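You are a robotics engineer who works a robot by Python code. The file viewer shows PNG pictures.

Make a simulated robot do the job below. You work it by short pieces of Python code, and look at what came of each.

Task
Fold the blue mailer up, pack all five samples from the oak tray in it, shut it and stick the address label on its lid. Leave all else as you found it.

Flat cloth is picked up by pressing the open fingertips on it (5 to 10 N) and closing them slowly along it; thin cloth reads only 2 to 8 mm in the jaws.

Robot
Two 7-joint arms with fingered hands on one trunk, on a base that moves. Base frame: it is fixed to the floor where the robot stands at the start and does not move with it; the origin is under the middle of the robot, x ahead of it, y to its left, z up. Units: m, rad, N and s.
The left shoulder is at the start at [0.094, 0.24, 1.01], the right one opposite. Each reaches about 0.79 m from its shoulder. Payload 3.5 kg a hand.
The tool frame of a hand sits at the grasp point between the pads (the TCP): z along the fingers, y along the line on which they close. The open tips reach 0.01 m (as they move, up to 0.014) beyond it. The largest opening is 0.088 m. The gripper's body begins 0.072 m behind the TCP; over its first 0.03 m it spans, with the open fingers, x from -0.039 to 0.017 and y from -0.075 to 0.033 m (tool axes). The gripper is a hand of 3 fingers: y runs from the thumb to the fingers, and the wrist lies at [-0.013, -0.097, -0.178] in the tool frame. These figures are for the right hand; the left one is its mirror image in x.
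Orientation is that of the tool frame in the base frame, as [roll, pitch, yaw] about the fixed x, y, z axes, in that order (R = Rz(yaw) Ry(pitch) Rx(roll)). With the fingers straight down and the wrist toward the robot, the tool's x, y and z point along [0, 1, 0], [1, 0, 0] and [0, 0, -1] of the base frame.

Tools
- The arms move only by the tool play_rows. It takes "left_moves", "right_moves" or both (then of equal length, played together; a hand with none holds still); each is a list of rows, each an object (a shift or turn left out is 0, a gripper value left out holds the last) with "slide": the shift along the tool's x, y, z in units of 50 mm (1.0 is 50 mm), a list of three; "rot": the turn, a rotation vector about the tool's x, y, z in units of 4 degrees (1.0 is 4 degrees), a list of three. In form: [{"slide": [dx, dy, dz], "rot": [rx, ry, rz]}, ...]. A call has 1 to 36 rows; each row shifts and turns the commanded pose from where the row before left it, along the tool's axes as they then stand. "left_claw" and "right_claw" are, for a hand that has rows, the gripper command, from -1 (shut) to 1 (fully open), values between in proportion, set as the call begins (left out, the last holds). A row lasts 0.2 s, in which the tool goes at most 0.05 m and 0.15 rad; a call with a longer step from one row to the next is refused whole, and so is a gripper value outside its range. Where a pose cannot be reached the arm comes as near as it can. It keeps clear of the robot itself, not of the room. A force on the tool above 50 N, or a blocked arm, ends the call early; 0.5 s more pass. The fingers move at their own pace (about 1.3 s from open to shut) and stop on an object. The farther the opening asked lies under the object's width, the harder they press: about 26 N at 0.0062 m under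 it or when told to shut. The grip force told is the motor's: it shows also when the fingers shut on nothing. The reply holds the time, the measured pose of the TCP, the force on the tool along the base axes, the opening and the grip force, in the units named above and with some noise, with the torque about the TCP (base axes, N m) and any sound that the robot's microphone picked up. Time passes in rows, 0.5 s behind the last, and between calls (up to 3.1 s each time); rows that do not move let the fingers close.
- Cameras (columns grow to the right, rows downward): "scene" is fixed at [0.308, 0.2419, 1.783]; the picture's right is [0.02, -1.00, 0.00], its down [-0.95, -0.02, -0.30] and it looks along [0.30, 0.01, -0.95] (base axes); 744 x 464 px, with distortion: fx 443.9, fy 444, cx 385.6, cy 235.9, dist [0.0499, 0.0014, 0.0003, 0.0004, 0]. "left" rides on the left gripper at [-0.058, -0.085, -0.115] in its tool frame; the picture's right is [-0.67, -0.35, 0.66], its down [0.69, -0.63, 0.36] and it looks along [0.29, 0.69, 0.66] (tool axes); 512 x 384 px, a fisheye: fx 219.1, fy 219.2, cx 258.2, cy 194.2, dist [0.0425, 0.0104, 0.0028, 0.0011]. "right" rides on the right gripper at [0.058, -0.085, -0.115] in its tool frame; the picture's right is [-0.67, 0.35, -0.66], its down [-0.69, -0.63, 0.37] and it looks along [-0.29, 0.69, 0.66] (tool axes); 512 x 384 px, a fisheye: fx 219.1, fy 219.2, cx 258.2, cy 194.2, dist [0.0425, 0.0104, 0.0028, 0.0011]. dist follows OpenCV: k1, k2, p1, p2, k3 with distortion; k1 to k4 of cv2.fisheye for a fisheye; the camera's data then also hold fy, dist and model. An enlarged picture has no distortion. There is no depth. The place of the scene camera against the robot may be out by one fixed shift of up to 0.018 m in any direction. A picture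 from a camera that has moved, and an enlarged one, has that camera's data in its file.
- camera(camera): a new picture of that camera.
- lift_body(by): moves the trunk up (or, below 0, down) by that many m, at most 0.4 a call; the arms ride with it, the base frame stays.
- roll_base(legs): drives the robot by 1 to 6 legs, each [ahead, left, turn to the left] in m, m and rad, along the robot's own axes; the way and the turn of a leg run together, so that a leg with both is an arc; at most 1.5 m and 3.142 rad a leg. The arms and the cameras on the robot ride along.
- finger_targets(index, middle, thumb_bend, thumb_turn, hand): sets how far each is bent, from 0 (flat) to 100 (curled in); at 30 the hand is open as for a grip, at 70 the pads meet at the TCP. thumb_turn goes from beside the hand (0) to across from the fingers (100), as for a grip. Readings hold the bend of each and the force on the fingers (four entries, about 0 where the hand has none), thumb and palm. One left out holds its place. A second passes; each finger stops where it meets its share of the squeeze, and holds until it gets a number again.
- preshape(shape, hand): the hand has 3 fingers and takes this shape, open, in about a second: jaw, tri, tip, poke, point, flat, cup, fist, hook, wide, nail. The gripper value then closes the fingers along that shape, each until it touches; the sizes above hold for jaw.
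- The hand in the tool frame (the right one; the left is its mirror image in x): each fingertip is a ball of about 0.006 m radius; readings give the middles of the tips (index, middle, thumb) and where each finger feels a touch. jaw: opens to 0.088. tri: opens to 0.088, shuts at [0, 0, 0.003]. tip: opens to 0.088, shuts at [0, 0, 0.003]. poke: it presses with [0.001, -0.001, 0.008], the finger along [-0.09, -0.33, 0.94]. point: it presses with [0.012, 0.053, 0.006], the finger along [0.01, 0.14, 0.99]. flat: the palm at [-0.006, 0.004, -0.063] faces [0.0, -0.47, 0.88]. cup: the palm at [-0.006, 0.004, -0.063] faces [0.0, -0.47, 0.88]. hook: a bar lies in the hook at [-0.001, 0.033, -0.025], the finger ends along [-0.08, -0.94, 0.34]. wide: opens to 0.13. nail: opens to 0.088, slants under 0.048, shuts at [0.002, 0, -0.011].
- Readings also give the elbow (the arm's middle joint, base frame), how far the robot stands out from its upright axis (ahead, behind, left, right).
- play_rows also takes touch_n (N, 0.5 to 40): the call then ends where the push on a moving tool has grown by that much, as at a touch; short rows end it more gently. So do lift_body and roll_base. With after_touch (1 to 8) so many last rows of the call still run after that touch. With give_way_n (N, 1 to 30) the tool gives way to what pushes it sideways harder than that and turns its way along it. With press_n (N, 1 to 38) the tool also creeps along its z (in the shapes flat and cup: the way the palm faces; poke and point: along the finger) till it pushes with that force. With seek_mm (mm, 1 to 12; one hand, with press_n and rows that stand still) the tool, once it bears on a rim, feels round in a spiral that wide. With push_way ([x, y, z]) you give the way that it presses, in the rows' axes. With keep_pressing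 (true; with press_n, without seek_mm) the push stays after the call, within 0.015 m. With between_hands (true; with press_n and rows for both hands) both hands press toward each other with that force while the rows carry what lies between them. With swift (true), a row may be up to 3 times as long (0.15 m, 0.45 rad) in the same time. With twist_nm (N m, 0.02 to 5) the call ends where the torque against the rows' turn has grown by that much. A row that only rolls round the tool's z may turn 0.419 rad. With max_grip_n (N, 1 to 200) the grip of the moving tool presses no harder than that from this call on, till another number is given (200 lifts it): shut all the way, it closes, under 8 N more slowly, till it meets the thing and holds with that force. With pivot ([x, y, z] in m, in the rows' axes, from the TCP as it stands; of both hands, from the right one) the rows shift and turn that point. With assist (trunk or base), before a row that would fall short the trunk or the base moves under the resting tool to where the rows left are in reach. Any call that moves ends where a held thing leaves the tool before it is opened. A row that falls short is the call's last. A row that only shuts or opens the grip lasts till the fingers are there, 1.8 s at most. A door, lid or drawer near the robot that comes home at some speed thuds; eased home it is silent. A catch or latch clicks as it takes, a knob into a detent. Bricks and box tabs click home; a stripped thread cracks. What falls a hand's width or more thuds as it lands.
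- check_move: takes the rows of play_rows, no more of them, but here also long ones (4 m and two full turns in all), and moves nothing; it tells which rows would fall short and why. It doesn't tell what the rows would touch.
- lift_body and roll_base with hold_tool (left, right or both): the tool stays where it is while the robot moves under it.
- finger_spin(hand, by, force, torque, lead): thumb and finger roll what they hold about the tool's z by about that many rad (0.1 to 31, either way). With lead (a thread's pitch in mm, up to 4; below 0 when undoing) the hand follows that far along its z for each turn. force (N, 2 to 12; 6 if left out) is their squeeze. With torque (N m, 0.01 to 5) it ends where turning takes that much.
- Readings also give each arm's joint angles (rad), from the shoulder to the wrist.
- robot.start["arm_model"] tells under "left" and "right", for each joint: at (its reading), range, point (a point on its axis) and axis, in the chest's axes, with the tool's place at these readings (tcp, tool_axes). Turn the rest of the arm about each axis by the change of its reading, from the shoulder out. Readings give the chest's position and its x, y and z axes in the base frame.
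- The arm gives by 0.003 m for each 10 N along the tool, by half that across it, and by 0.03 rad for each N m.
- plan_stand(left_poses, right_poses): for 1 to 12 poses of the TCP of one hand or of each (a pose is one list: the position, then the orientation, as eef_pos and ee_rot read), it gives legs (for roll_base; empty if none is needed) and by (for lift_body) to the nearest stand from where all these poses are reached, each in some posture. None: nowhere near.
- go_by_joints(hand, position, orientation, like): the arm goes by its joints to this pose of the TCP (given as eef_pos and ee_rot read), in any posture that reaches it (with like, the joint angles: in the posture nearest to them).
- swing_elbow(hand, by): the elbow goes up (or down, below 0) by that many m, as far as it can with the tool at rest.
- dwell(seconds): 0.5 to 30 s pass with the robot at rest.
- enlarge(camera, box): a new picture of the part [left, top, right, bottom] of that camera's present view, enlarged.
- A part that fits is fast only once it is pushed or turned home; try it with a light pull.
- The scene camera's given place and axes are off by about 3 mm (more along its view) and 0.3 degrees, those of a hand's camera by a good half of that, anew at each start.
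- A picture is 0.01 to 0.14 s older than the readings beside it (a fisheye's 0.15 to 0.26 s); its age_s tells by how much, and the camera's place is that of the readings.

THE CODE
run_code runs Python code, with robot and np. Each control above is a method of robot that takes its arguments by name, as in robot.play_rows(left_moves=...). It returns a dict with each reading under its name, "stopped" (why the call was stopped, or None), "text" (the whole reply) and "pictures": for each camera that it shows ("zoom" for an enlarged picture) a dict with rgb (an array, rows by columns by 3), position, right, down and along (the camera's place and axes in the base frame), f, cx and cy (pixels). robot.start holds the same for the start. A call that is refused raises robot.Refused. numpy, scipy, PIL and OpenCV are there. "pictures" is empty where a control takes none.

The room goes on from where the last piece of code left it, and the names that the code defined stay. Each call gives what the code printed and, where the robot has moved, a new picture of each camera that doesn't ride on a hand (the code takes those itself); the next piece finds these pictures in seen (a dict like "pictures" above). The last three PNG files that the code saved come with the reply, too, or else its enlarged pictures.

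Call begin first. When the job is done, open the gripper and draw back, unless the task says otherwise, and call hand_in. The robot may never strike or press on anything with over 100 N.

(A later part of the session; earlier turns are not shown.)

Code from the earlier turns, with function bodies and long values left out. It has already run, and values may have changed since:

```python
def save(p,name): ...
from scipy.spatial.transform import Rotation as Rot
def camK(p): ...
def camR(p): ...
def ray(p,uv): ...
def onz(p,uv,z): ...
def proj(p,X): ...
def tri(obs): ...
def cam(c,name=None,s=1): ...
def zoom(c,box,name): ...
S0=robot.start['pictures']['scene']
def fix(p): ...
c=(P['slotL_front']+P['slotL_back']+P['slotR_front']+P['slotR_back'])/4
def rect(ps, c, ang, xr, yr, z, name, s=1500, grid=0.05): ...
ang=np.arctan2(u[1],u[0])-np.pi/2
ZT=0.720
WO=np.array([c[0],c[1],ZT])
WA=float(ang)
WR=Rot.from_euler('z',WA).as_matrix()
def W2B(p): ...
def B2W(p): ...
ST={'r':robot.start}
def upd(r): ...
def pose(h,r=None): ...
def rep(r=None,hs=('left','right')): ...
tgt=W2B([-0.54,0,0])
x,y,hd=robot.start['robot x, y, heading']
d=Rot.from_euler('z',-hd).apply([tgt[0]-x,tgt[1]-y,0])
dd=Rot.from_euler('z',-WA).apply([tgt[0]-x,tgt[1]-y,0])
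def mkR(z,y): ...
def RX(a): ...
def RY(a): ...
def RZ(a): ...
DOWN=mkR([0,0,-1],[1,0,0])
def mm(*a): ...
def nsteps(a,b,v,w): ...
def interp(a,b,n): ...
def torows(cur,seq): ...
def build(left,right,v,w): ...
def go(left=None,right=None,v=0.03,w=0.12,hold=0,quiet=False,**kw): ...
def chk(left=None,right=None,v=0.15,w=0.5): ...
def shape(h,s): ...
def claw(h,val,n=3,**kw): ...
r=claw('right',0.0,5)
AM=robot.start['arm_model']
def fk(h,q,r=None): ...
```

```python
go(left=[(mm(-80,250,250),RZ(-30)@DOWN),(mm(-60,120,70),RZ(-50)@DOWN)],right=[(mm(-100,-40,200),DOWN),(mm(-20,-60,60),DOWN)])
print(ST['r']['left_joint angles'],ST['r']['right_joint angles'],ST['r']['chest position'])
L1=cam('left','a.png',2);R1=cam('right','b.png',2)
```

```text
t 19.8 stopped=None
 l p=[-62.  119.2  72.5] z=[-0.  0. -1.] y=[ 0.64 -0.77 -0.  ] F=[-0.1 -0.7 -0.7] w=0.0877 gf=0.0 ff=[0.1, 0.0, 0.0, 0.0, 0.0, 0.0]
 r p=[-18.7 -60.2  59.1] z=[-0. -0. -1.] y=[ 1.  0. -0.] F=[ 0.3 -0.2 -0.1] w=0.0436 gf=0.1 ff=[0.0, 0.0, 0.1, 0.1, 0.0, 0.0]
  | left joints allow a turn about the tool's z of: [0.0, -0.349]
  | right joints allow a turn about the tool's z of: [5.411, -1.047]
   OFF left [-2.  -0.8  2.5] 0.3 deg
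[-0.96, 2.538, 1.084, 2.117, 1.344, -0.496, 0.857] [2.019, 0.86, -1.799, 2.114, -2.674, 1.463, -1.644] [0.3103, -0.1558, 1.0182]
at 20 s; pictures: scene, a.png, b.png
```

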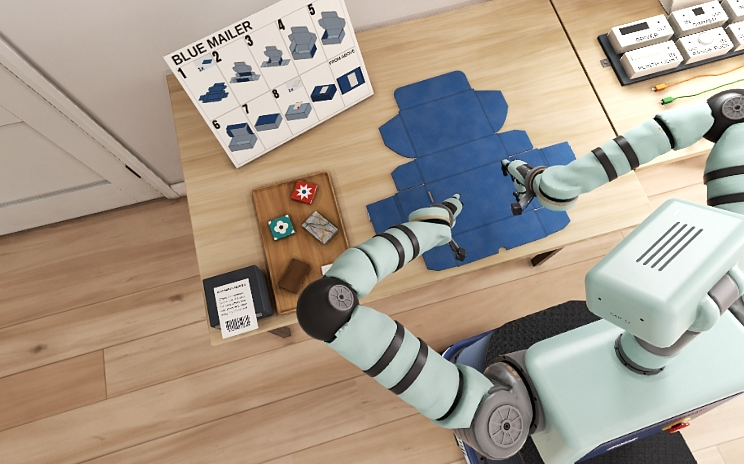

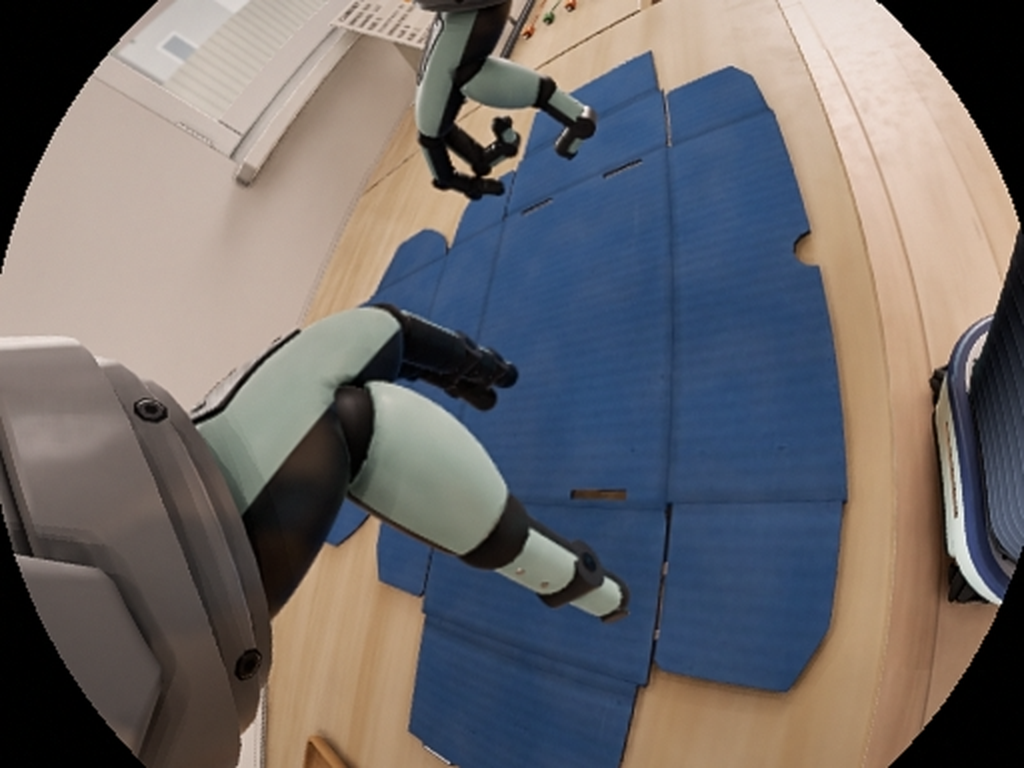

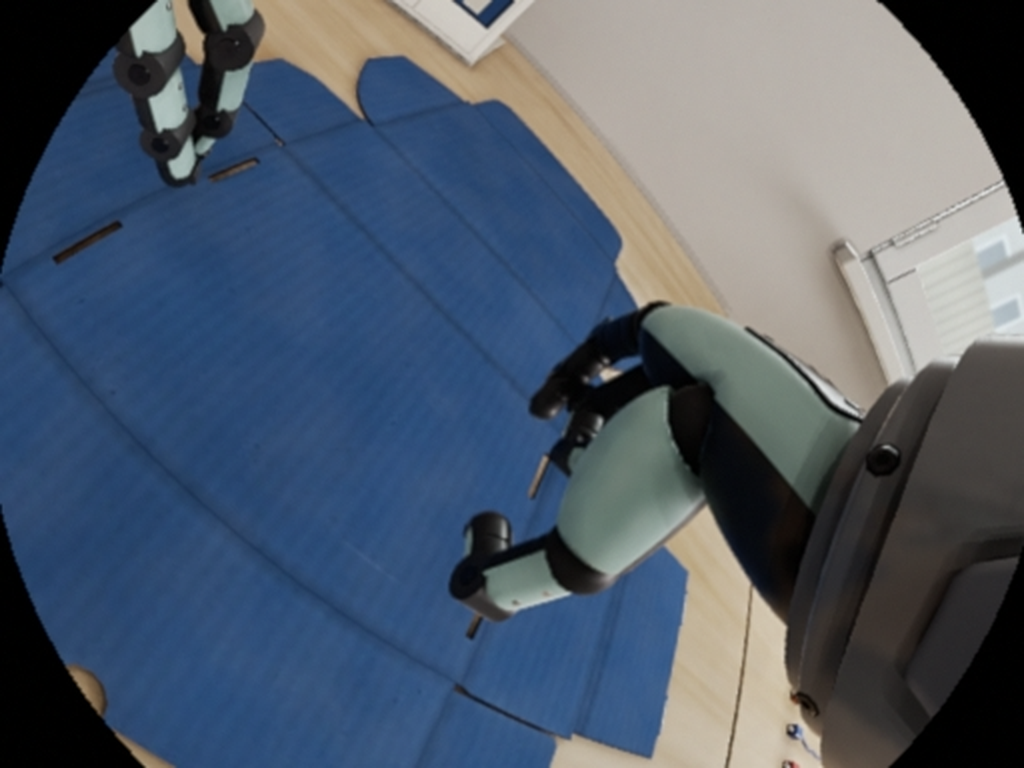

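```python
zoom('left',[190,0,330,105],'a.png')
zoom('left',[350,90,450,165],'b.png')
zoom('left',[190,320,350,384],'c.png')
from scipy.optimize import least_squares
LIM=np.array(AM['left']['range'])
def ik(h,p,R,q0,wq=0.003,r=None):
    q0=np.clip(np.array(q0,float),LIM[:,0]+1e-3,LIM[:,1]-1e-3)
    def f(q):
        a,T,_,_=fk(h,q,r); return np.r_[(a-p)*5,Rot.from_matrix(T.T@R).as_rotvec(),wq*(q-q0)]
    s=least_squares(f,q0,bounds=(LIM[:,0],LIM[:,1]),max_nfev=60)
    return s.x,np.linalg.norm(s.fun[:6])
qr=np.array(ST['r']['right_joint angles'])
MIR=np.array([1,1,-1,1,-1,-1,-1])
print(fk('right',qr)[0],fk('left',qr*MIR)[0],fk('left',qr*MIR)[1])
```

```text
[-0.0216 -0.0613  0.0611] [-0.533   0.4808  0.4236] [[ 0.6383 -0.4141 -0.6489]
 [-0.483   0.4409 -0.7565]
 [ 0.5995  0.7963  0.0814]]
at 20 s; pictures: a.png, b.png, c.png
```

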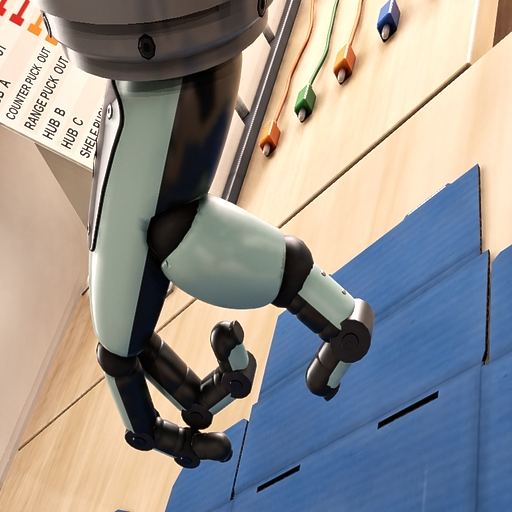

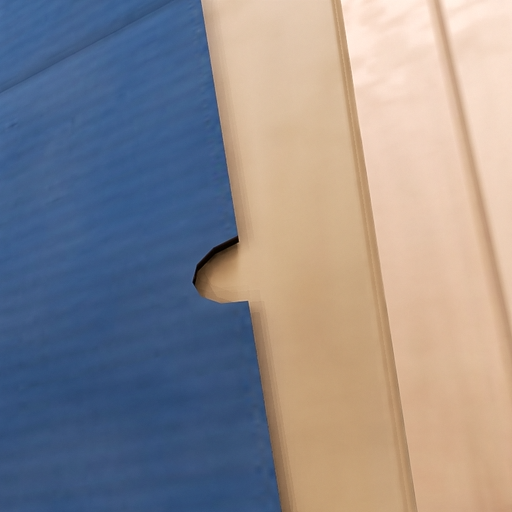

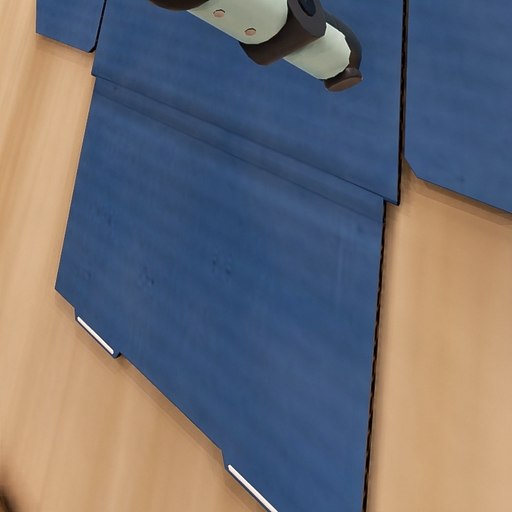

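```python
import itertools
a,T,_,_=fk('right',qr); M=np.diag([1,-1,1.]); Tm=M@T@np.diag([-1,1,1.])
best=[]
for s in itertools.product([1,-1],repeat=5):
    sg=np.array([1,1,s[0],1,s[1],s[2],s[3]]); b,U,_,_=fk('left',qr*sg)
    best.append((np.linalg.norm(b-M@a)+np.linalg.norm(U-Tm),tuple(sg)))
print(sorted(set(best))[:3])
rng=np.random.default_rng(0)
def iks(h,p,R,n=30):
    out=[]
    for i in range(n):
        q,e=ik(h,p,R,rng.uniform(LIM[:,0],LIM[:,1]),wq=1e-4)
        if e<0.004:
            m=np.min(np.minimum(q-LIM[:,0],LIM[:,1]-q)); out.append((m,q,fk(h,q)[2][3]))
    out.sort(key=lambda x:-x[0]); return out
for m,q,e in iks('left',mm(-20,60,60),DOWN)[:14]: print('%.2f'%m,q,e)
```

```text
[(np.float64(0.0036166495460269645), (np.int64(1), np.int64(1), np.int64(1), np.int64(1), np.int64(1), np.int64(1), np.int64(1))), (np.float64(1.4391503860910957), (np.int64(1), np.int64(1), np.int64(1), np.int64(1), np.int64(-1), np.int64(1), np.int64(1))), (np.float64(1.9348347565014032), (np.int64(1), np.int64(1), np.int64(1), np.int64(1), np.int64(-1), np.int64(-1), np.int64(-1)))]
0.42 [ 1.2226  0.6685 -0.8885  2.0929  1.3237 -2.2204  2.0984] [-0.1668  0.3442  0.1578]
0.37 [ 0.7964 -0.0189 -0.3098  2.0688  0.7762 -2.4963  1.4088] [-0.2728  0.1931  0.0286]
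0.35 [ 0.9468  0.3332 -0.5416  2.0784  1.1622 -2.5143  1.8539] [-0.2191  0.2794  0.0663]
0.33 [ 0.9123  0.2687 -0.4935  2.0763  1.1085 -2.5358  1.7883] [-0.2292  0.2644  0.0555]
0.33 [ 2.3972  0.6772 -2.2406  2.0927 -2.4762  1.0405 -1.2119] [-0.1474  0.2565  0.4565]
0.32 [ 0.8787  0.1981 -0.4445  2.0741  1.0401 -2.5458  1.7076] [-0.2401  0.2475  0.0459]
0.27 [ 2.4398  0.6415 -2.2916  2.0913  1.2061 -0.9845  2.5156] [-0.1515  0.2444  0.4656]
0.23 [ 0.7532 -0.1758 -0.2204  2.0659  1.8753  2.4027  2.4838] [-0.295  0.153  0.027]
0.09 [ 1.8462  0.876  -1.606   2.1059 -2.7765  1.6132 -1.8145] [-0.1308  0.3449  0.3288]
0.08 [ 2.5995  0.4648 -2.4889  2.0825 -2.4281  0.7441 -0.8582] [-0.174   0.1872  0.4951]
0.01 [ 0.7146 -0.3931 -0.0984  2.0631  0.2583 -2.228   0.8339] [-0.3225  0.0987  0.0388]
0.00 [ 1.7292  0.8726 -1.4731  2.1057 -2.8576  1.7198 -1.9351] [-0.1329  0.3528  0.3   ]
at 20 s; pictures: none, as the robot has not moved
```

```python
def show(h,p,R,n=24,k=6):
    print(h,np.round(p*1000))
    for m,q,e in iks(h,p,R,n)[:k]: print('  %.2f'%m,np.round(q,2),np.round(e*1000))
show('left',mm(10,70,10),RZ(-90)@DOWN)
show('left',mm(10,70,10),RZ(-60)@DOWN)
show('right',mm(-130,-50,0),RY(-10)@DOWN)
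show('right',mm(-130,-50,0),RZ(30)@RY(-10)@DOWN)
show('right',mm(0,-260,0),RZ(90)@RY(-10)@DOWN)
show('right',mm(0,-260,0),RZ(50)@RY(-10)@DOWN)
print((RY(-10)@DOWN)[:,2])
```

```text
left [10. 70. 10.]
  0.95 [ 1.07  0.61 -0.56  1.57  1.86 -1.67 -0.26] [-191.  347.  123.]
  0.93 [ 1.18  0.75 -0.78  1.57  1.93 -1.43 -0.32] [-178.  371.  162.]
  0.92 [ 1.39  0.89 -1.14  1.58 -1.68  1.12  2.08] [-161.  385.  224.]
  0.92 [ 1.44  0.91 -1.22  1.58 -1.61  1.06  2.09] [-157.  386.  236.]
  0.63 [ 1.91  0.91 -1.93  1.58 -0.82  0.63  1.86] [-135.  352.  341.]
  0.44 [ 1.78  0.94 -1.73  1.59  2.42 -0.73 -0.78] [-140.  368.  313.]
left [10. 70. 10.]
  0.73 [ 0.85  0.34 -0.25  1.79  1.38 -1.88  0.25] [-241.  297.   52.]
  0.72 [ 0.86  0.39 -0.3   1.79  1.39 -1.82  0.26] [-237.  309.   59.]
  0.72 [ 0.86  0.4  -0.3   1.79  1.4  -1.82  0.26] [-236.  310.   60.]
  0.71 [ 1.04  0.74 -0.68  1.8   1.47 -1.39  0.33] [-204.  380.  131.]
  0.70 [ 1.45  0.99 -1.3   1.82  1.5  -0.86  0.38] [-167.  404.  248.]
  0.29 [ 2.1   0.89 -2.19  1.81 -1.8   0.18 -2.71] [-138.  337.  386.]
right [-130.  -50.    0.]
  0.16 [ 0.36  0.09 -0.73  2.35  0.2  -2.11  1.34] [-399. -241.  -15.]
  0.16 [ 0.41  0.15 -0.76  2.36  0.28 -2.17  1.45] [-383. -256.  -13.]
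  0.16 [ 2.45  0.14 -2.38  2.36  1.11 -1.47 -2.8 ] [-162. -104.  427.]
  0.15 [ 0.46  0.2  -0.79  2.36  0.35 -2.23  1.56] [-366. -269.   -9.]
  0.13 [ 0.99  0.58 -1.19  2.38  2.12  2.53 -2.68] [-218. -338.   86.]
  0.13 [ 1.17  0.64 -1.35  2.38  1.12 -2.51  2.69] [-180. -338.  130.]
right [-130.  -50.    0.]
  0.11 [ 0.1  -0.28 -0.35  2.41  2.49  1.79  2.21] [-473. -145.    2.]
  0.11 [ 0.11 -0.26 -0.35  2.41  0.47 -1.8   0.21] [-471. -152.   -1.]
  0.10 [ 0.15 -0.15 -0.39  2.41  0.5  -1.81  0.34] [-459. -182.   -9.]
  0.10 [ 0.2  -0.05 -0.42  2.41  0.53 -1.82  0.45] [-446. -210.  -15.]
  0.08 [ 0.57  0.56 -0.75  2.43  0.68 -1.77  1.19] [-321. -367.   32.]
  0.07 [ 0.76  0.73 -0.93  2.44  0.69 -1.72  1.43] [-273. -396.   76.]
right [   0. -260.    0.]
  1.05 [ 0.88  1.11 -0.57  1.47 -1.59  1.49  1.39] [-261. -472.  179.]
  0.87 [ 1.56  1.33 -1.7   1.49 -0.7   1.03  1.13] [-220. -469.  305.]
  0.47 [ 0.86  1.08 -0.51  1.47  2.4  -1.53 -0.86] [-262. -469.  171.]
  0.45 [ 1.83  1.27 -2.12  1.48 -0.36  0.98  0.92] [-200. -448.  341.]
  0.38 [ 1.86  1.26 -2.18  1.48 -0.3   0.98  0.88] [-197. -444.  346.]
  0.24 [ 1.1   1.27 -0.99  1.48  2.62 -1.25 -1.11] [-247. -482.  236.]
right [   0. -260.    0.]
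  0.62 [ 1.65  1.5  -1.88  1.89 -0.78  0.16  2.15] [-258. -493.  336.]
  0.62 [ 1.22  1.51 -1.33  1.89  1.94 -0.35 -0.41] [-280. -508.  294.]
  0.61 [ 1.56  1.51 -1.77  1.89  2.26 -0.19 -0.73] [-263. -497.  327.]
  0.52 [ 0.57  1.16 -0.36  1.87 -1.94  0.95  2.48] [-326. -499.  165.]
  0.51 [ 1.61  1.51 -1.83  1.89  2.35 -0.17 -0.82] [-260. -495.  332.]
  0.50 [ 1.36  1.52 -1.51  1.9  -1.25  0.28  2.5 ] [-273. -504.  308.]
[ 0.1736  0.     -0.9848]
at 20 s; pictures: none, as the robot has not moved
```

```python
r=upd(robot.lift_body(by=0.10)); rep(); print(r['chest position'],r['chest axes'],B2W(r['chest position']))
def goj(h,p,R,like=None):
    kw={} if like is None else {'like':[float(x) for x in like]}
    r=upd(robot.go_by_joints(hand=h,position=[float(x) for x in W2B(p)],orientation=[float(x) for x in Rot.from_matrix(WR@R).as_euler('xyz')],**kw)); rep(r,(h,)); print('  q',r[h+'_joint angles'],'elbow',np.round(B2W(r[h+'_elbow'])*1000)); return r
show('left',mm(10,70,10),RZ(-80)@DOWN)
show('left',mm(0,200,180),RZ(-80)@DOWN)
show('right',mm(-130,-50,0),RY(-10)@DOWN)
show('right',mm(-130,-50,0),RZ(20)@RY(-10)@DOWN)
```

```text
t 21.7 stopped=None
 l p=[-67.6 121.3 220.2] z=[ 0.09 -0.   -1.  ] y=[ 0.64 -0.77  0.06] F=[-0.4 -0.5 -1.3] w=0.0877 gf=0.0 ff=[0.0, 0.0, 0.1, 0.0, 0.0, 0.0]
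 r p=[-17.1 -59.1 158.8] z=[-0.  0. -1.] y=[ 1. -0. -0.] F=[-0.5  0.1 -0.1] w=0.0436 gf=0.0 ff=[0.0, 0.1, 0.0, 0.0, 0.1, 0.0]
[0.2699, -0.1711, 1.1251] [[0.9257, 0.338, -0.1697], [-0.3431, 0.9393, -0.0005], [0.1592, 0.0587, 0.9855]] [-0.5141  0.0005  0.4051]
left [10. 70. 10.]
  0.93 [ 1.11  0.62 -1.15  1.19  1.93 -0.97 -0.62] [-209.  339.  271.]
  0.91 [ 1.01  0.56 -0.93  1.19 -1.96  1.12  1.96] [-223.  332.  244.]
  0.85 [ 1.18  0.65 -1.27  1.19  2.01 -0.89 -0.66] [-202.  340.  287.]
  0.78 [ 0.96  0.52 -0.81  1.18 -2.08  1.21  1.92] [-231.  325.  229.]
  0.74 [ 1.25  0.67 -1.41  1.19  2.12 -0.79 -0.72] [-193.  339.  305.]
  0.35 [ 0.83  0.32 -0.42  1.18 -2.51  1.51  1.72] [-256.  286.  188.]
left [  0. 200. 180.]
  0.97 [ 1.23  1.13 -1.04  1.55 -1.54  1.25  1.92] [-247.  450.  376.]
  0.97 [ 1.28  1.15 -1.12  1.55 -1.47  1.2   1.92] [-246.  450.  388.]
  0.96 [ 1.57  1.2  -1.58  1.55 -1.11  0.97  1.84] [-238.  441.  444.]
  0.79 [ 0.94  0.88 -0.48  1.53 -2.07  1.69  1.83] [-253.  424.  289.]
  0.73 [ 0.99  0.95 -0.59  1.53  2.13 -1.59 -0.34] [-252.  433.  307.]
  0.73 [ 0.93  0.85 -0.44  1.53 -2.13  1.74  1.8 ] [-253.  419.  281.]
right [-130.  -50.    0.]
  0.53 [ 0.15  0.12 -0.7   1.98 -0.04 -1.53  1.22] [-458. -258.   97.]
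  0.52 [ 0.49  0.43 -1.04  1.99  2.3   1.77 -2.46] [-356. -331.  134.]
  0.45 [ 1.13  0.58 -1.69  2.    0.68 -1.88  2.55] [-211. -329.  257.]
  0.41 [ 0.07  0.01 -0.61  1.97 -0.12 -1.43  1.03] [-485. -226.   97.]
  0.38 [ 0.05 -0.02 -0.6   1.97 -0.13 -1.41  1.  ] [-489. -219.   98.]
  0.11 [ 1.48  0.47 -2.04  2.    0.83 -1.79  2.89] [-166. -272.  333.]
right [-130.  -50.    0.]
  0.49 [ 0.15  0.22 -0.62  2.03  0.23 -1.31  0.78] [-457. -290.  101.]
  0.48 [ 0.27  0.38 -0.76  2.03  0.25 -1.34  1.03] [-418. -330.  115.]
  0.48 [ 0.32  0.43 -0.82  2.03  0.26 -1.36  1.11] [-403. -342.  122.]
  0.48 [ 0.38  0.49 -0.88  2.04  0.28 -1.37  1.2 ] [-386. -353.  131.]
  0.47 [ 0.53  0.6  -1.05  2.04  0.31 -1.39  1.44] [-344. -375.  159.]
  0.47 [ 0.53  0.6  -1.05  2.04  0.31 -1.39  1.44] [-343. -375.  159.]
at 22 s; pictures: scene
```

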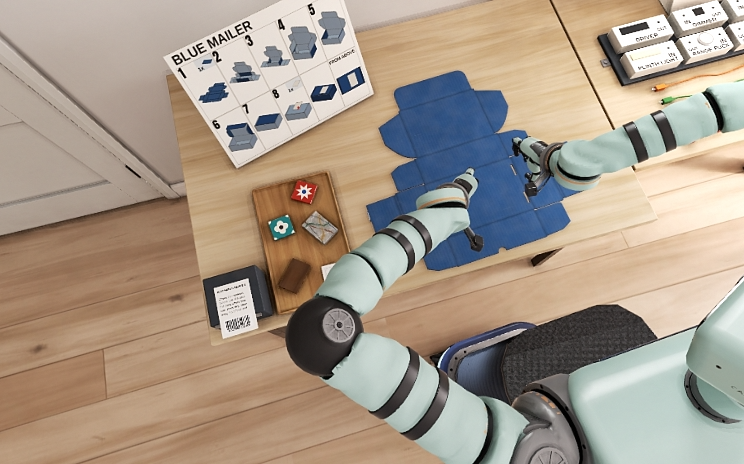

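```python
go(right=(mm(-80,-200,230),DOWN))
goj('left',mm(-20,220,220),RZ(-70)@DOWN,like=[1.1,1.0,-0.9,1.6,1.8,-1.3,-0.2])
q,e=ik('right',mm(-80,-200,230),RZ(20)@DOWN,[0.9,0.9,-1.2,2.0,0.6,-1.5,1.8]); print(q,e)
goj('right',mm(-80,-200,230),RZ(20)@DOWN,like=q)
```

```text
t 23.7 stopped=None
 r p=[ -83.  -202.5  231.2] z=[ 0. -0. -1.] y=[ 1. -0.  0.] F=[ 0.1  0.8 -0.6] w=0.0436 gf=0.1 ff=[0.0, 0.0, 0.0, 0.0, 0.1, 0.0]
  | right joints allow a turn about the tool's z of: [5.411, -0.698]
   OFF right [-3.  -2.5  1.2] 0.2 deg
t 27.0 stopped=None
 l p=[-18.6 219.4 220.1] z=[-0. -0. -1.] y=[ 0.34 -0.94  0.  ] F=[-1.   0.9  0.2] w=0.0877 gf=0.0 ff=[0.0, 0.1, 0.1, 0.0, 0.0, 0.1]
  q [0.958, 1.11, -0.562, 1.726, 2.107, -1.492, -0.12] elbow [-277.  468.  335.]
[ 1.144   1.3915 -0.928   2.298   1.4355 -1.3364  1.3165] 1.9763304373981487e-05
t 31.0 stopped=None
 r p=[ -78.7 -199.2  230.2] z=[ 0.  0. -1.] y=[0.94 0.34 0.  ] F=[-0.2 -0.2 -0.5] w=0.0437 gf=0.1 ff=[0.0, 0.0, 0.0, 0.1, 0.2, 0.0]
  q [1.15, 1.408, -0.918, 2.316, 1.447, -1.337, 1.325] elbow [-308. -496.  414.]
at 31 s; pictures: scene
```

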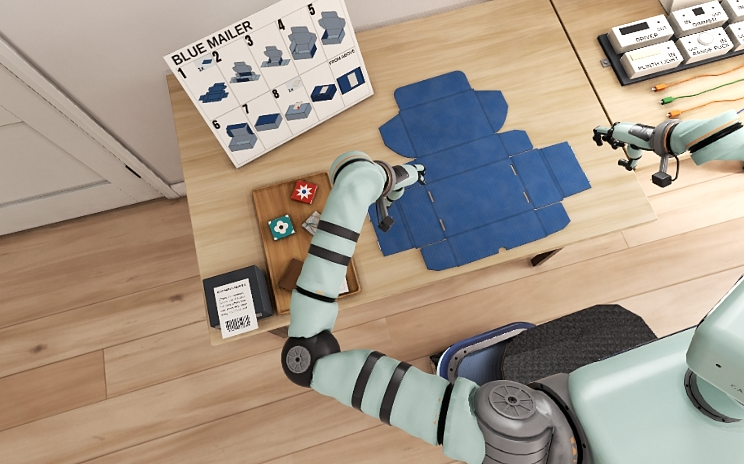

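```python
CMD={'left':(mm(-20,220,220),RZ(-70)@DOWN),'right':(mm(-80,-200,230),RZ(20)@DOWN)}
def avgpose(h,n=6):
    ps=[];Rs=[]
    for i in range(n):
        r=robot.enlarge(camera='scene',box=[0,0,20,20]) if False else robot.dwell(seconds=0.5)
        upd(r); p,R=pose(h); ps.append(p);Rs.append(R)
    return np.mean(ps,0),Rot.from_matrix(Rs).mean().as_matrix(),np.std(ps,0)
r=robot.camera(camera='left'); print([k for k in r.keys()])
print(avgpose('left'))
def build(left,right,v,w):
    W={h:([x] if isinstance(x,tuple) else list(x)) for h,x in (('left',left),('right',right)) if x is not None}
    n=max(len(x) for x in W.values())
    cur={h:CMD[h] for h in W}; st=dict(cur); seq={h:[] for h in W}
    for i in range(n):
        tg={}
        for h in W:
            t=W[h][min(i,len(W[h])-1)]
            tg[h]=(cur[h][0] if t[0] is None else np.array(t[0],float), cur[h][1] if t[1] is None else t[1])
        k=max(nsteps(cur[h],tg[h],v,w) for h in W)
        for h in W: seq[h]+=interp(cur[h],tg[h],k); cur[h]=tg[h]
    return {h:torows(st[h],seq[h]) for h in W},cur
def sync(h,n=4):
    p,R,_=avgpose(h,n); CMD[h]=(p,R); return p
def go(left=None,right=None,v=0.03,w=0.12,hold=0,quiet=False,**kw):
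    rows,end=build(left,right,v,w)
    for h in rows: rows[h]+=[{'slide':[0,0,0]}]*hold
    n=len(next(iter(rows.values())))
    for i in range(0,n,36):
        r=upd(robot.play_rows(**{h+'_moves':rows[h][i:i+36] for h in rows},**kw))
        if r['stopped']: break
    if not quiet or r['stopped']: rep(r,tuple(rows))
    for h in rows:
        p,R=pose(h); e=np.linalg.norm(p-end[h][0]); a=np.degrees(np.linalg.norm(Rot.from_matrix(R.T@end[h][1]).as_rotvec()))
        if r['stopped'] or e>0.006 or a>3 or 'press_n' in kw:
            sync(h); print('   SYNC',h,np.round(CMD[h][0]*1000,1),'off',np.round((CMD[h][0]-end[h][0])*1000,1),'%.1f deg'%a)
        else: CMD[h]=end[h]
    return r
def goj(h,p,R,like=None):
    kw={} if like is None else {'like':[float(x) for x in like]}
    r=upd(robot.go_by_joints(hand=h,position=[float(x) for x in W2B(p)],orientation=[float(x) for x in Rot.from_matrix(WR@R).as_euler('xyz')],**kw)); rep(r,(h,)); print('  q',r[h+'_joint angles'],'elbow',np.round(B2W(r[h+'_elbow'])*1000)); CMD[h]=(np.array(p),R); return r
go(left=(mm(20,55,30),RZ(-80)@DOWN),left_claw=0.6)
print(avgpose('left'),ST['r']['left_fingertips'])
go(left=(mm(20,55,0),None),v=0.002,touch_n=3)
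print(ST['r']['left_fingertips'])
```

```text
['stopped', 'text', 'taken', 'pictures']
(array([-0.0189,  0.2201,  0.22  ]), array([[ 0.9385,  0.3453, -0.0011],
       [ 0.3453, -0.9385,  0.    ],
       [-0.001 , -0.0004, -1.    ]]), array([0., 0., 0.]))
t 36.3 stopped=None
 l p=[21.4 53.8 30.7] z=[-0.    0.01 -1.  ] y=[ 0.17 -0.98 -0.01] F=[2.  0.2 0.6] w=0.0696 gf=0.1 ff=[0.0, 0.0, 0.0, 0.0, 0.0, 0.0]
  | left joints allow a turn about the tool's z of: [0.698, -2.967]
(array([0.0216, 0.0543, 0.0307]), array([[ 0.9846,  0.1747, -0.0012],
       [ 0.1747, -0.9846,  0.0065],
       [-0.    , -0.0066, -1.    ]]), array([0., 0., 0.])) [[-0.0051, 0.0411, 0.0031], [0.0088, 0.0412, 0.0027], [-0.0005, -0.0416, 0.003]]
t 42.1 stopped=stopped in row 11 (left hand): the force on the tool changed by as much as was asked; the commanded pose now lies on the row's line, as far along as the tool got
 l p=[20.7 53.4 12.7] z=[-0.  0. -1.] y=[ 0.17 -0.98 -0.  ] F=[-0.7 -0.3 -0.1] w=0.0694 gf=0.1 ff=[0.0, 0.0, 0.0, 0.1, 0.1, 0.0]
  | left joints allow a turn about the tool's z of: [0.698, -2.967]
  | stopped in row 11 (left hand): the force on the tool changed by as much as was asked; the commanded pose now lies on the row's line, as far along as the tool got
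   SYNC left [20.8 53.5 12.8] off [ 0.8 -1.5 12.8] 0.3 deg
[[-0.0051, 0.0411, 0.0031], [0.0088, 0.0412, 0.0027], [-0.0005, -0.0416, 0.003]]
at 44 s; pictures: scene
```

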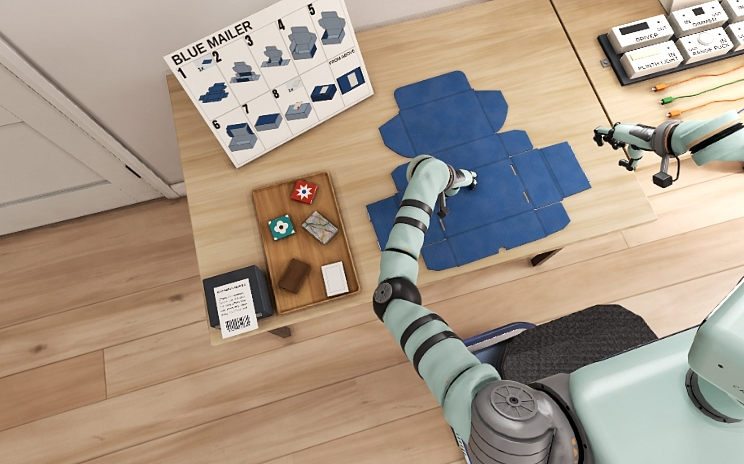

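```python
def sync(h,n=0):
    CMD[h]=pose(h); return CMD[h][0]
def press(h,f,n=5,keep=True,**kw):
    r=upd(robot.play_rows(**{h+'_moves':[{'slide':[0,0,0]}]*n},press_n=f,**({'keep_pressing':True} if keep else {}),**kw)); sync(h); rep(r,(h,)); return r
def tips(h):
    p,R=pose(h); return np.array(ST['r'][h+'_fingertips'])@R.T+p
def at(h,i,P,R):
    "pose that puts fingertip i (0 index,1 middle,2 thumb) at P"
    return (np.array(P,float)-R@np.array(ST['r'][h+'_fingertips'][i]),R)
press('left',6)
print(tips('left')*1000)
Rn=RZ(10)@RY(-12)@DOWN
go(right=[at('right',2,mm(-168,-70,100),Rn),at('right',2,mm(-168,-70,20),Rn)])
go(right=at('right',2,mm(-168,-70,0),Rn),v=0.002,touch_n=2)
print(tips('right')*1000)
cam('right','a.png',2);zoom('right',[180,200,340,340],'b.png');zoom('scene',[470,200,590,290],'c.png')
```

```text
t 45.5 stopped=None
 l p=[20.7 55.3 12.3] z=[ 0.   -0.01 -1.  ] y=[ 0.18 -0.98  0.01] F=[0.2 1.  6.2] w=0.0691 gf=0.1 ff=[0.0, 5.9, 0.2, 0.0, 0.1, 0.0]
  | left joints allow a turn about the tool's z of: [0.698, -2.967]
[[22.9612 13.8952  9.502 ]
 [36.6566 16.2685  9.9305]
 [12.8005 96.0959  8.9832]]
t 47.9 stopped=None
 r p=[-137.8  -65.9   14.7] z=[ 0.21  0.04 -0.98] y=[0.96 0.17 0.21] F=[ 0.2  0.6 -0.7] w=0.0437 gf=0.1 ff=[0.0, 0.0, 0.0, 0.0, 0.0, 0.0]
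  | right joints allow a turn about the tool's z of: [1.396, -3.665]
t 50.1 stopped=stopped in row 9 (right hand): the force on the tool changed by as much as was asked; the commanded pose now lies on the row's line, as far along as the tool got
 r p=[-137.7  -63.2    1.4] z=[ 0.21  0.04 -0.98] y=[0.96 0.17 0.21] F=[-0.  -0.3  1.5] w=0.0436 gf=0.1 ff=[0.0, 0.0, 0.0, 0.0, 0.9, 0.0]
  | right joints allow a turn about the tool's z of: [1.396, -3.665]
  | stopped in row 9 (right hand): the force on the tool changed by as much as was asked; the commanded pose now lies on the row's line, as far along as the tool got
   SYNC right [-137.7  -63.2    1.4] off [-0.3  1.4  6.2] 0.4 deg
[[-114.1797  -58.1282   17.268 ]
 [-147.4836  -73.3619   40.2424]
 [-167.0305  -68.9691    7.4072]]
at 50 s; pictures: scene, a.png, b.png, c.png
```

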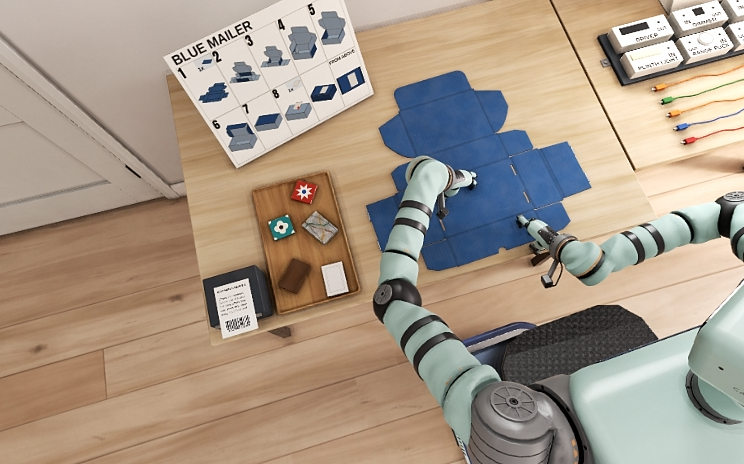

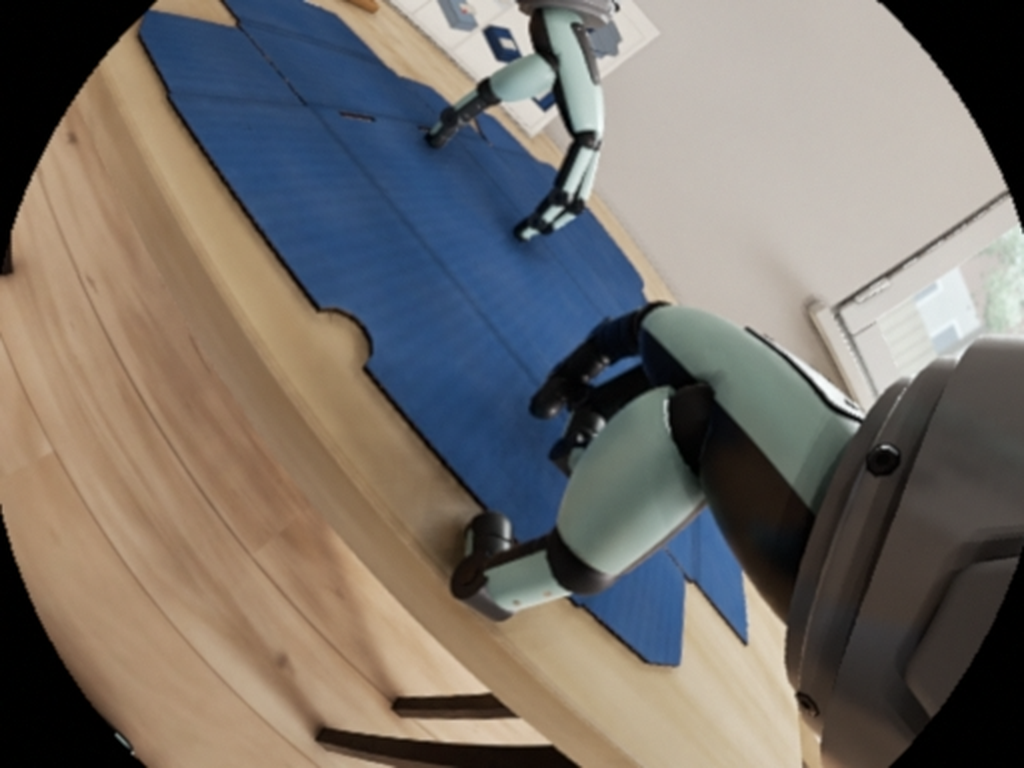

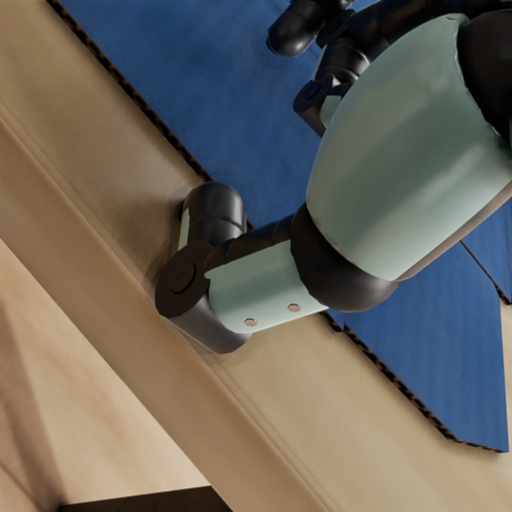

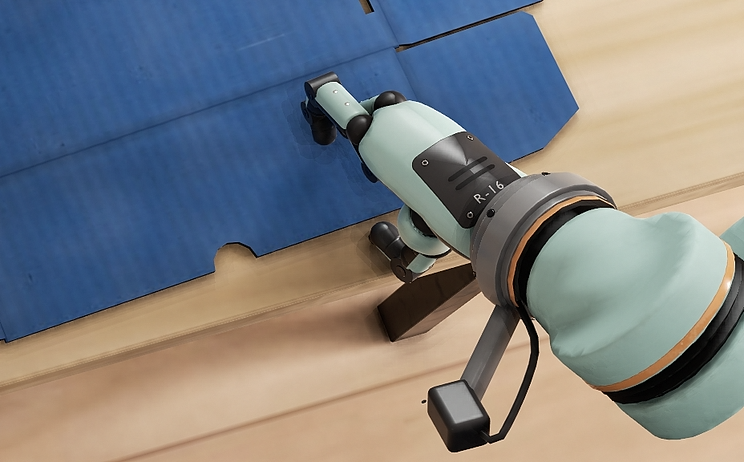

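```python
print([l for l in ST['r']['text'].split('\n') if l.startswith('right')])
def rel(h,d,**kw): return go(**{h:(CMD[h][0]+np.array(d,float),None)},**kw)
rel('right',mm(0,0,-0.5),hold=2)
print([l for l in ST['r']['text'].split('\n') if 'touch' in l])
for i in range(4):
    rel('right',mm(4,0,0),v=0.002,hold=2); print(tips('right')[2]*1000,[l for l in ST['r']['text'].split('\n') if 'touch' in l])
    if abs((WR.T@ST['r']['right_ft_force'])[0])>4: break
cam('right','a.png',2);zoom('right',[180,200,340,340],'b.png');zoom('scene',[470,200,590,290],'c.png')
```

```text
['right_eef_pos: [0.6453, -0.1021, 0.7214]', 'right_ee_rot: [2.928, -0.003, 2.099]', 'right_ft_force: [0.1, -0.3, 1.5]', 'right_wrist_torque: [-0.03, 0.04, 0.03]', 'right_grip_width: 0.0436', 'right_gripper_force: 0.1', 'right_shape: nail', 'right_bend: [58.0, 93.0, 38.0, 100.0]', 'right_finger forces: [0.0, 0.0, 0.0, 0.0, 0.9, 0.0]', 'right_fingertips: [[0.0008, 0.0269, -0.0104], [-0.0082, -0.0029, -0.0404], [-0.0005, -0.0279, -0.0122]]', 'right_touch: [-, -, [-0.0024, -0.0317, -0.0049]]', 'right_joint angles: [0.829, 0.7, -1.435, 2.091, 0.344, -1.649, 2.072]', 'right_elbow: [0.6222, -0.4476, 0.9316]', "right joints allow a turn about the tool's z of: [1.396, -3.665]"]
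t 51.2 stopped=None
 r p=[-137.6  -63.5    1.8] z=[ 0.21  0.04 -0.98] y=[0.96 0.17 0.21] F=[-0.5 -0.4  1.2] w=0.0437 gf=0.2 ff=[0.0, 0.0, 0.0, 0.1, 1.4, 0.0]
  | right joints allow a turn about the tool's z of: [1.396, -3.665]
['left_touch: [-, [0.008, 0.0414, 0.0094], -]', 'right_touch: [-, -, [-0.0027, -0.0314, -0.0046]]']
t 52.6 stopped=None
 r p=[-133.1  -64.2    1.3] z=[ 0.21  0.04 -0.98] y=[0.96 0.17 0.21] F=[-1.1  0.5  3.6] w=0.0429 gf=0.0 ff=[0.0, 0.0, 0.1, 0.0, 3.6, 0.0]
  | right joints allow a turn about the tool's z of: [1.396, -3.665]
[-162.838   -69.8227    5.7913] ['left_touch: [-, [0.0076, 0.042, 0.0097], -]', 'right_touch: [-, -, [-0.0037, -0.0311, -0.005]]']
t 53.9 stopped=None
 r p=[-129.1  -65.4    2.2] z=[ 0.2   0.04 -0.98] y=[0.96 0.17 0.21] F=[-4.  -0.8  3.6] w=0.0429 gf=0.0 ff=[0.0, 0.1, 0.0, 0.0, 7.2, 0.0]
  | right joints allow a turn about the tool's z of: [1.396, -3.84]
[-161.3666  -69.7124    6.73  ] ['left_touch: [-, [0.0076, 0.0421, 0.01], -]', 'right_touch: [-, -, [-0.0015, -0.0292, -0.0057]]']
at 54 s; pictures: scene, a.png, b.png, c.png
```

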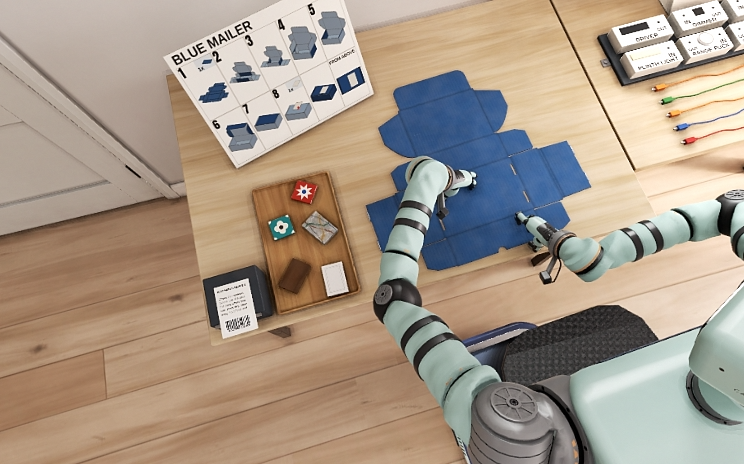

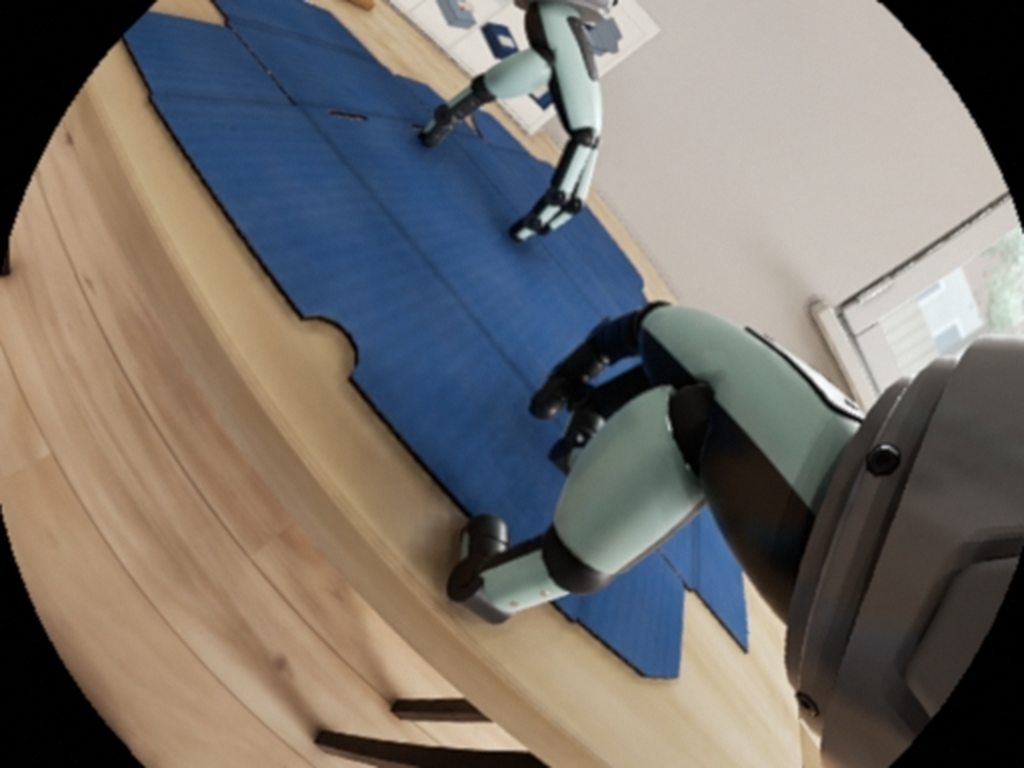

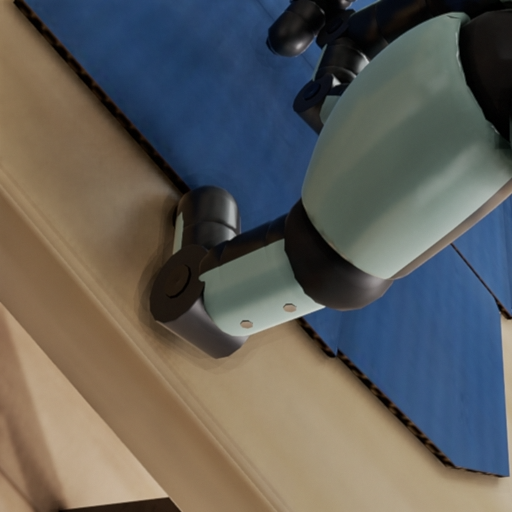

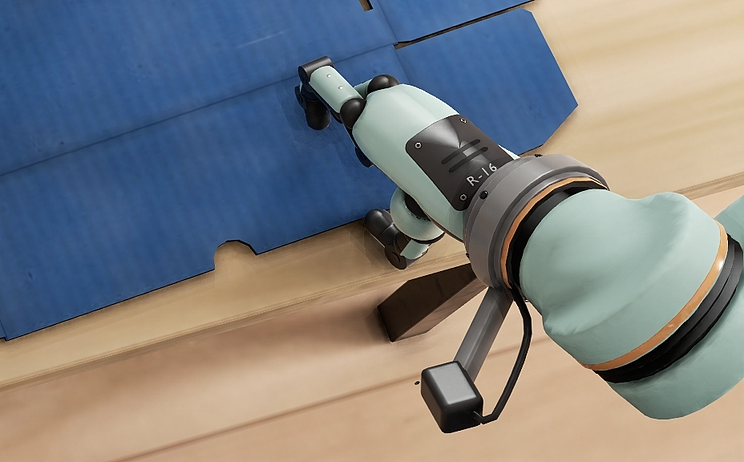

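```python
def rep(r=None,hs=('left','right')):
    r=r or ST['r']
    s='t %.1f %s'%(r['t'],('STOP: '+r['stopped'][:110]) if r['stopped'] else '')
    for h in hs:
        p,R=pose(h,r)
        s+='\n %s p=%s z=%s y=%s F=%s w=%.4f gf=%.1f ff=%s'%(h[0],np.round(p*1000,1),np.round(R[:,2],2),np.round(R[:,1],2),np.round(WR.T@np.array(r[h+'_ft_force']),1),r[h+'_grip_width'],r[h+'_gripper_force'],r[h+'_finger forces'])
    for l in r['text'].split('\n'):
        if any(l.startswith(h+'_touch') for h in hs): s+='\n  '+l
        elif not l.startswith(('left_','right_','t:','trunk travel','robot x','stands out','chest','stopped in')) and 'joints allow' not in l: s+='\n  | '+l
    print(s)
for i in range(3):
    rel('right',mm(0.4,0,4),v=0.002,hold=2); print(tips('right')[2]*1000)
zoom('right',[180,200,340,340],'b.png');zoom('scene',[470,200,590,290],'c.png');zoom('left',[250,0,450,200],'a.png')
```

```text
t 55.1 
 r p=[-129.6  -65.4    3.6] z=[ 0.21  0.04 -0.98] y=[0.96 0.17 0.21] F=[-2.6  0.3 -1.2] w=0.0432 gf=0.0 ff=[0.1, 0.0, 0.0, 0.0, 1.8, 0.0]
  right_touch: [-, -, [-0.0027, -0.0242, -0.0039]]
[-159.4609  -70.6862    8.8649]
t 56.3 
 r p=[-128.3  -63.9    8. ] z=[ 0.21  0.04 -0.98] y=[0.96 0.17 0.21] F=[0.6 0.1 0.8] w=0.0436 gf=0.1 ff=[0.1, 0.1, 0.0, 0.0, 0.1, 0.0]
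[-158.5516  -68.1124   13.5403]
t 57.4 
 r p=[-127.5  -63.9   12.9] z=[ 0.21  0.04 -0.98] y=[0.96 0.17 0.21] F=[-0.8 -0.1  0. ] w=0.0436 gf=0.1 ff=[0.0, 0.1, 0.1, 0.0, 0.0, 0.0]
[-157.6823  -68.1694   18.4719]
at 57 s; pictures: scene, b.png, c.png, a.png
```

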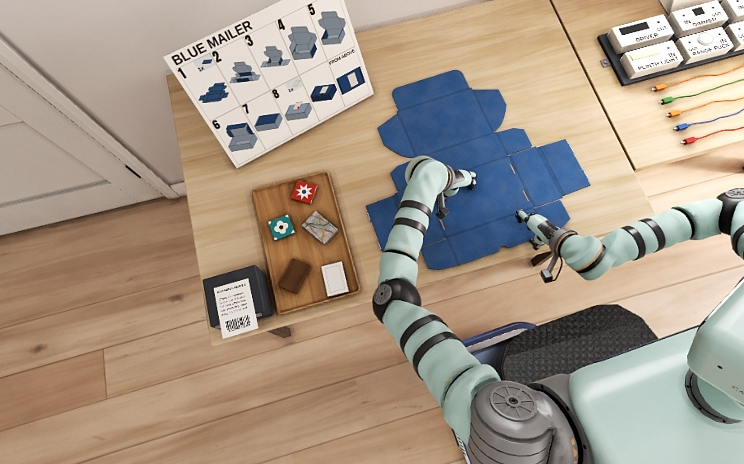

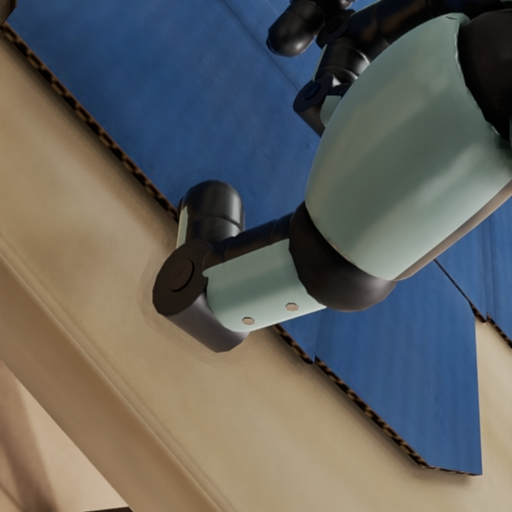

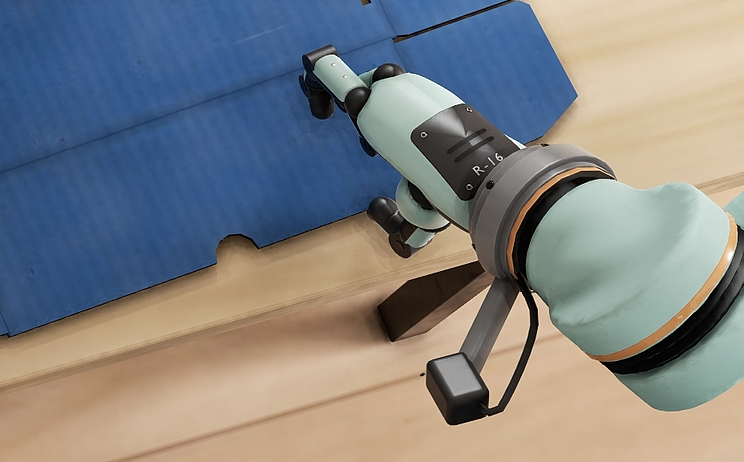

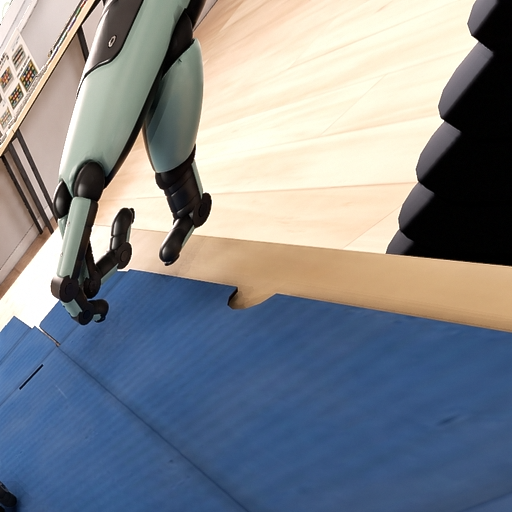

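```python
rel('right',mm(-12,0,15))
r=upd(robot.finger_targets(index=95,hand='right')); print(r['right_fingertips'],r['right_bend'],r['right_shape'])
# left: bring the thumb down too
p,R=CMD['left']
for k in range(3):
    Rr=Rot.from_rotvec(R[:,0]*np.radians(-0.8)).as_matrix()
    tp=np.array([0,-0.04,0.003]); 
    if (Rr@R@tp)[2]>(R@tp)[2]: Rr=Rr.T
    piv=p+R@np.array([0.008,0.041,0.009])
    go(left=(piv+Rr@(p-piv),Rr@R),quiet=True); r=press('left',9); p,R=CMD['left']
    if r['left_finger forces'][4]>2.5: break
```

```text
t 58.1 
 r p=[-140.8  -64.8   26.8] z=[ 0.21  0.04 -0.98] y=[0.96 0.17 0.21] F=[ 0.2 -0.8 -0.5] w=0.0436 gf=0.0 ff=[0.0, 0.1, 0.1, 0.1, 0.0, 0.1]
[[0.0077, 0.0102, -0.0161], [-0.0082, -0.0029, -0.0404], [0.0012, -0.0286, -0.0119]] [75.0, 93.0, 38.0, 100.0] fingers
t 61.7 
 l p=[21.3 53.8 10.8] z=[ 0.01 -0.02 -1.  ] y=[ 0.18 -0.98  0.02] F=[0.4 0.3 9.1] w=0.0700 gf=0.0 ff=[0.1, 6.7, 0.1, 0.0, 3.0, 0.0]
  left_touch: [-, [0.0082, 0.042, 0.0096], [-0.0032, -0.0469, 0.0091]]
at 62 s; pictures: scene
```

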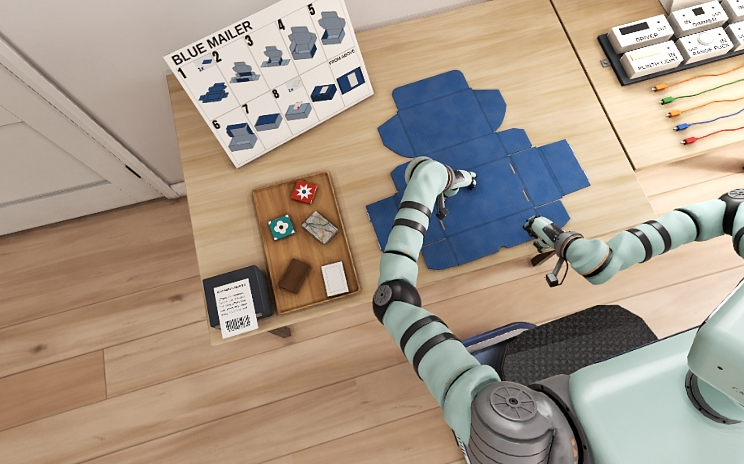

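```python
r=upd(robot.dwell(seconds=1)); print(r['right_fingertips'],r['right_bend'],r['right_finger forces'])
rel('right',mm(0,0,20))
r=upd(robot.finger_targets(index=0,hand='right')); r=upd(robot.dwell(seconds=1)); print(r['right_fingertips'],r['right_bend'],r['right_shape'])
zoom('left',[220,0,420,200],'a.png')
```

```text
[[0.0039, -0.0098, -0.0414], [-0.0082, -0.0029, -0.0404], [0.0012, -0.0286, -0.0119]] [95.0, 93.0, 38.0, 100.0] [0.0, 0.0, 0.1, 0.0, 0.1, 0.1]
t 63.4 
 r p=[-140.9  -64.6   49. ] z=[ 0.21  0.04 -0.98] y=[0.96 0.17 0.21] F=[-0.1  0.4  0.7] w=0.0202 gf=0.0 ff=[0.1, 0.0, 0.1, 0.1, 0.1, 0.1]
[[0.0049, 0.0065, -0.0161], [-0.0082, -0.0029, -0.0404], [0.0012, -0.0286, -0.0119]] [77.0, 93.0, 38.0, 100.0] fingers
at 66 s; pictures: scene, a.png
```

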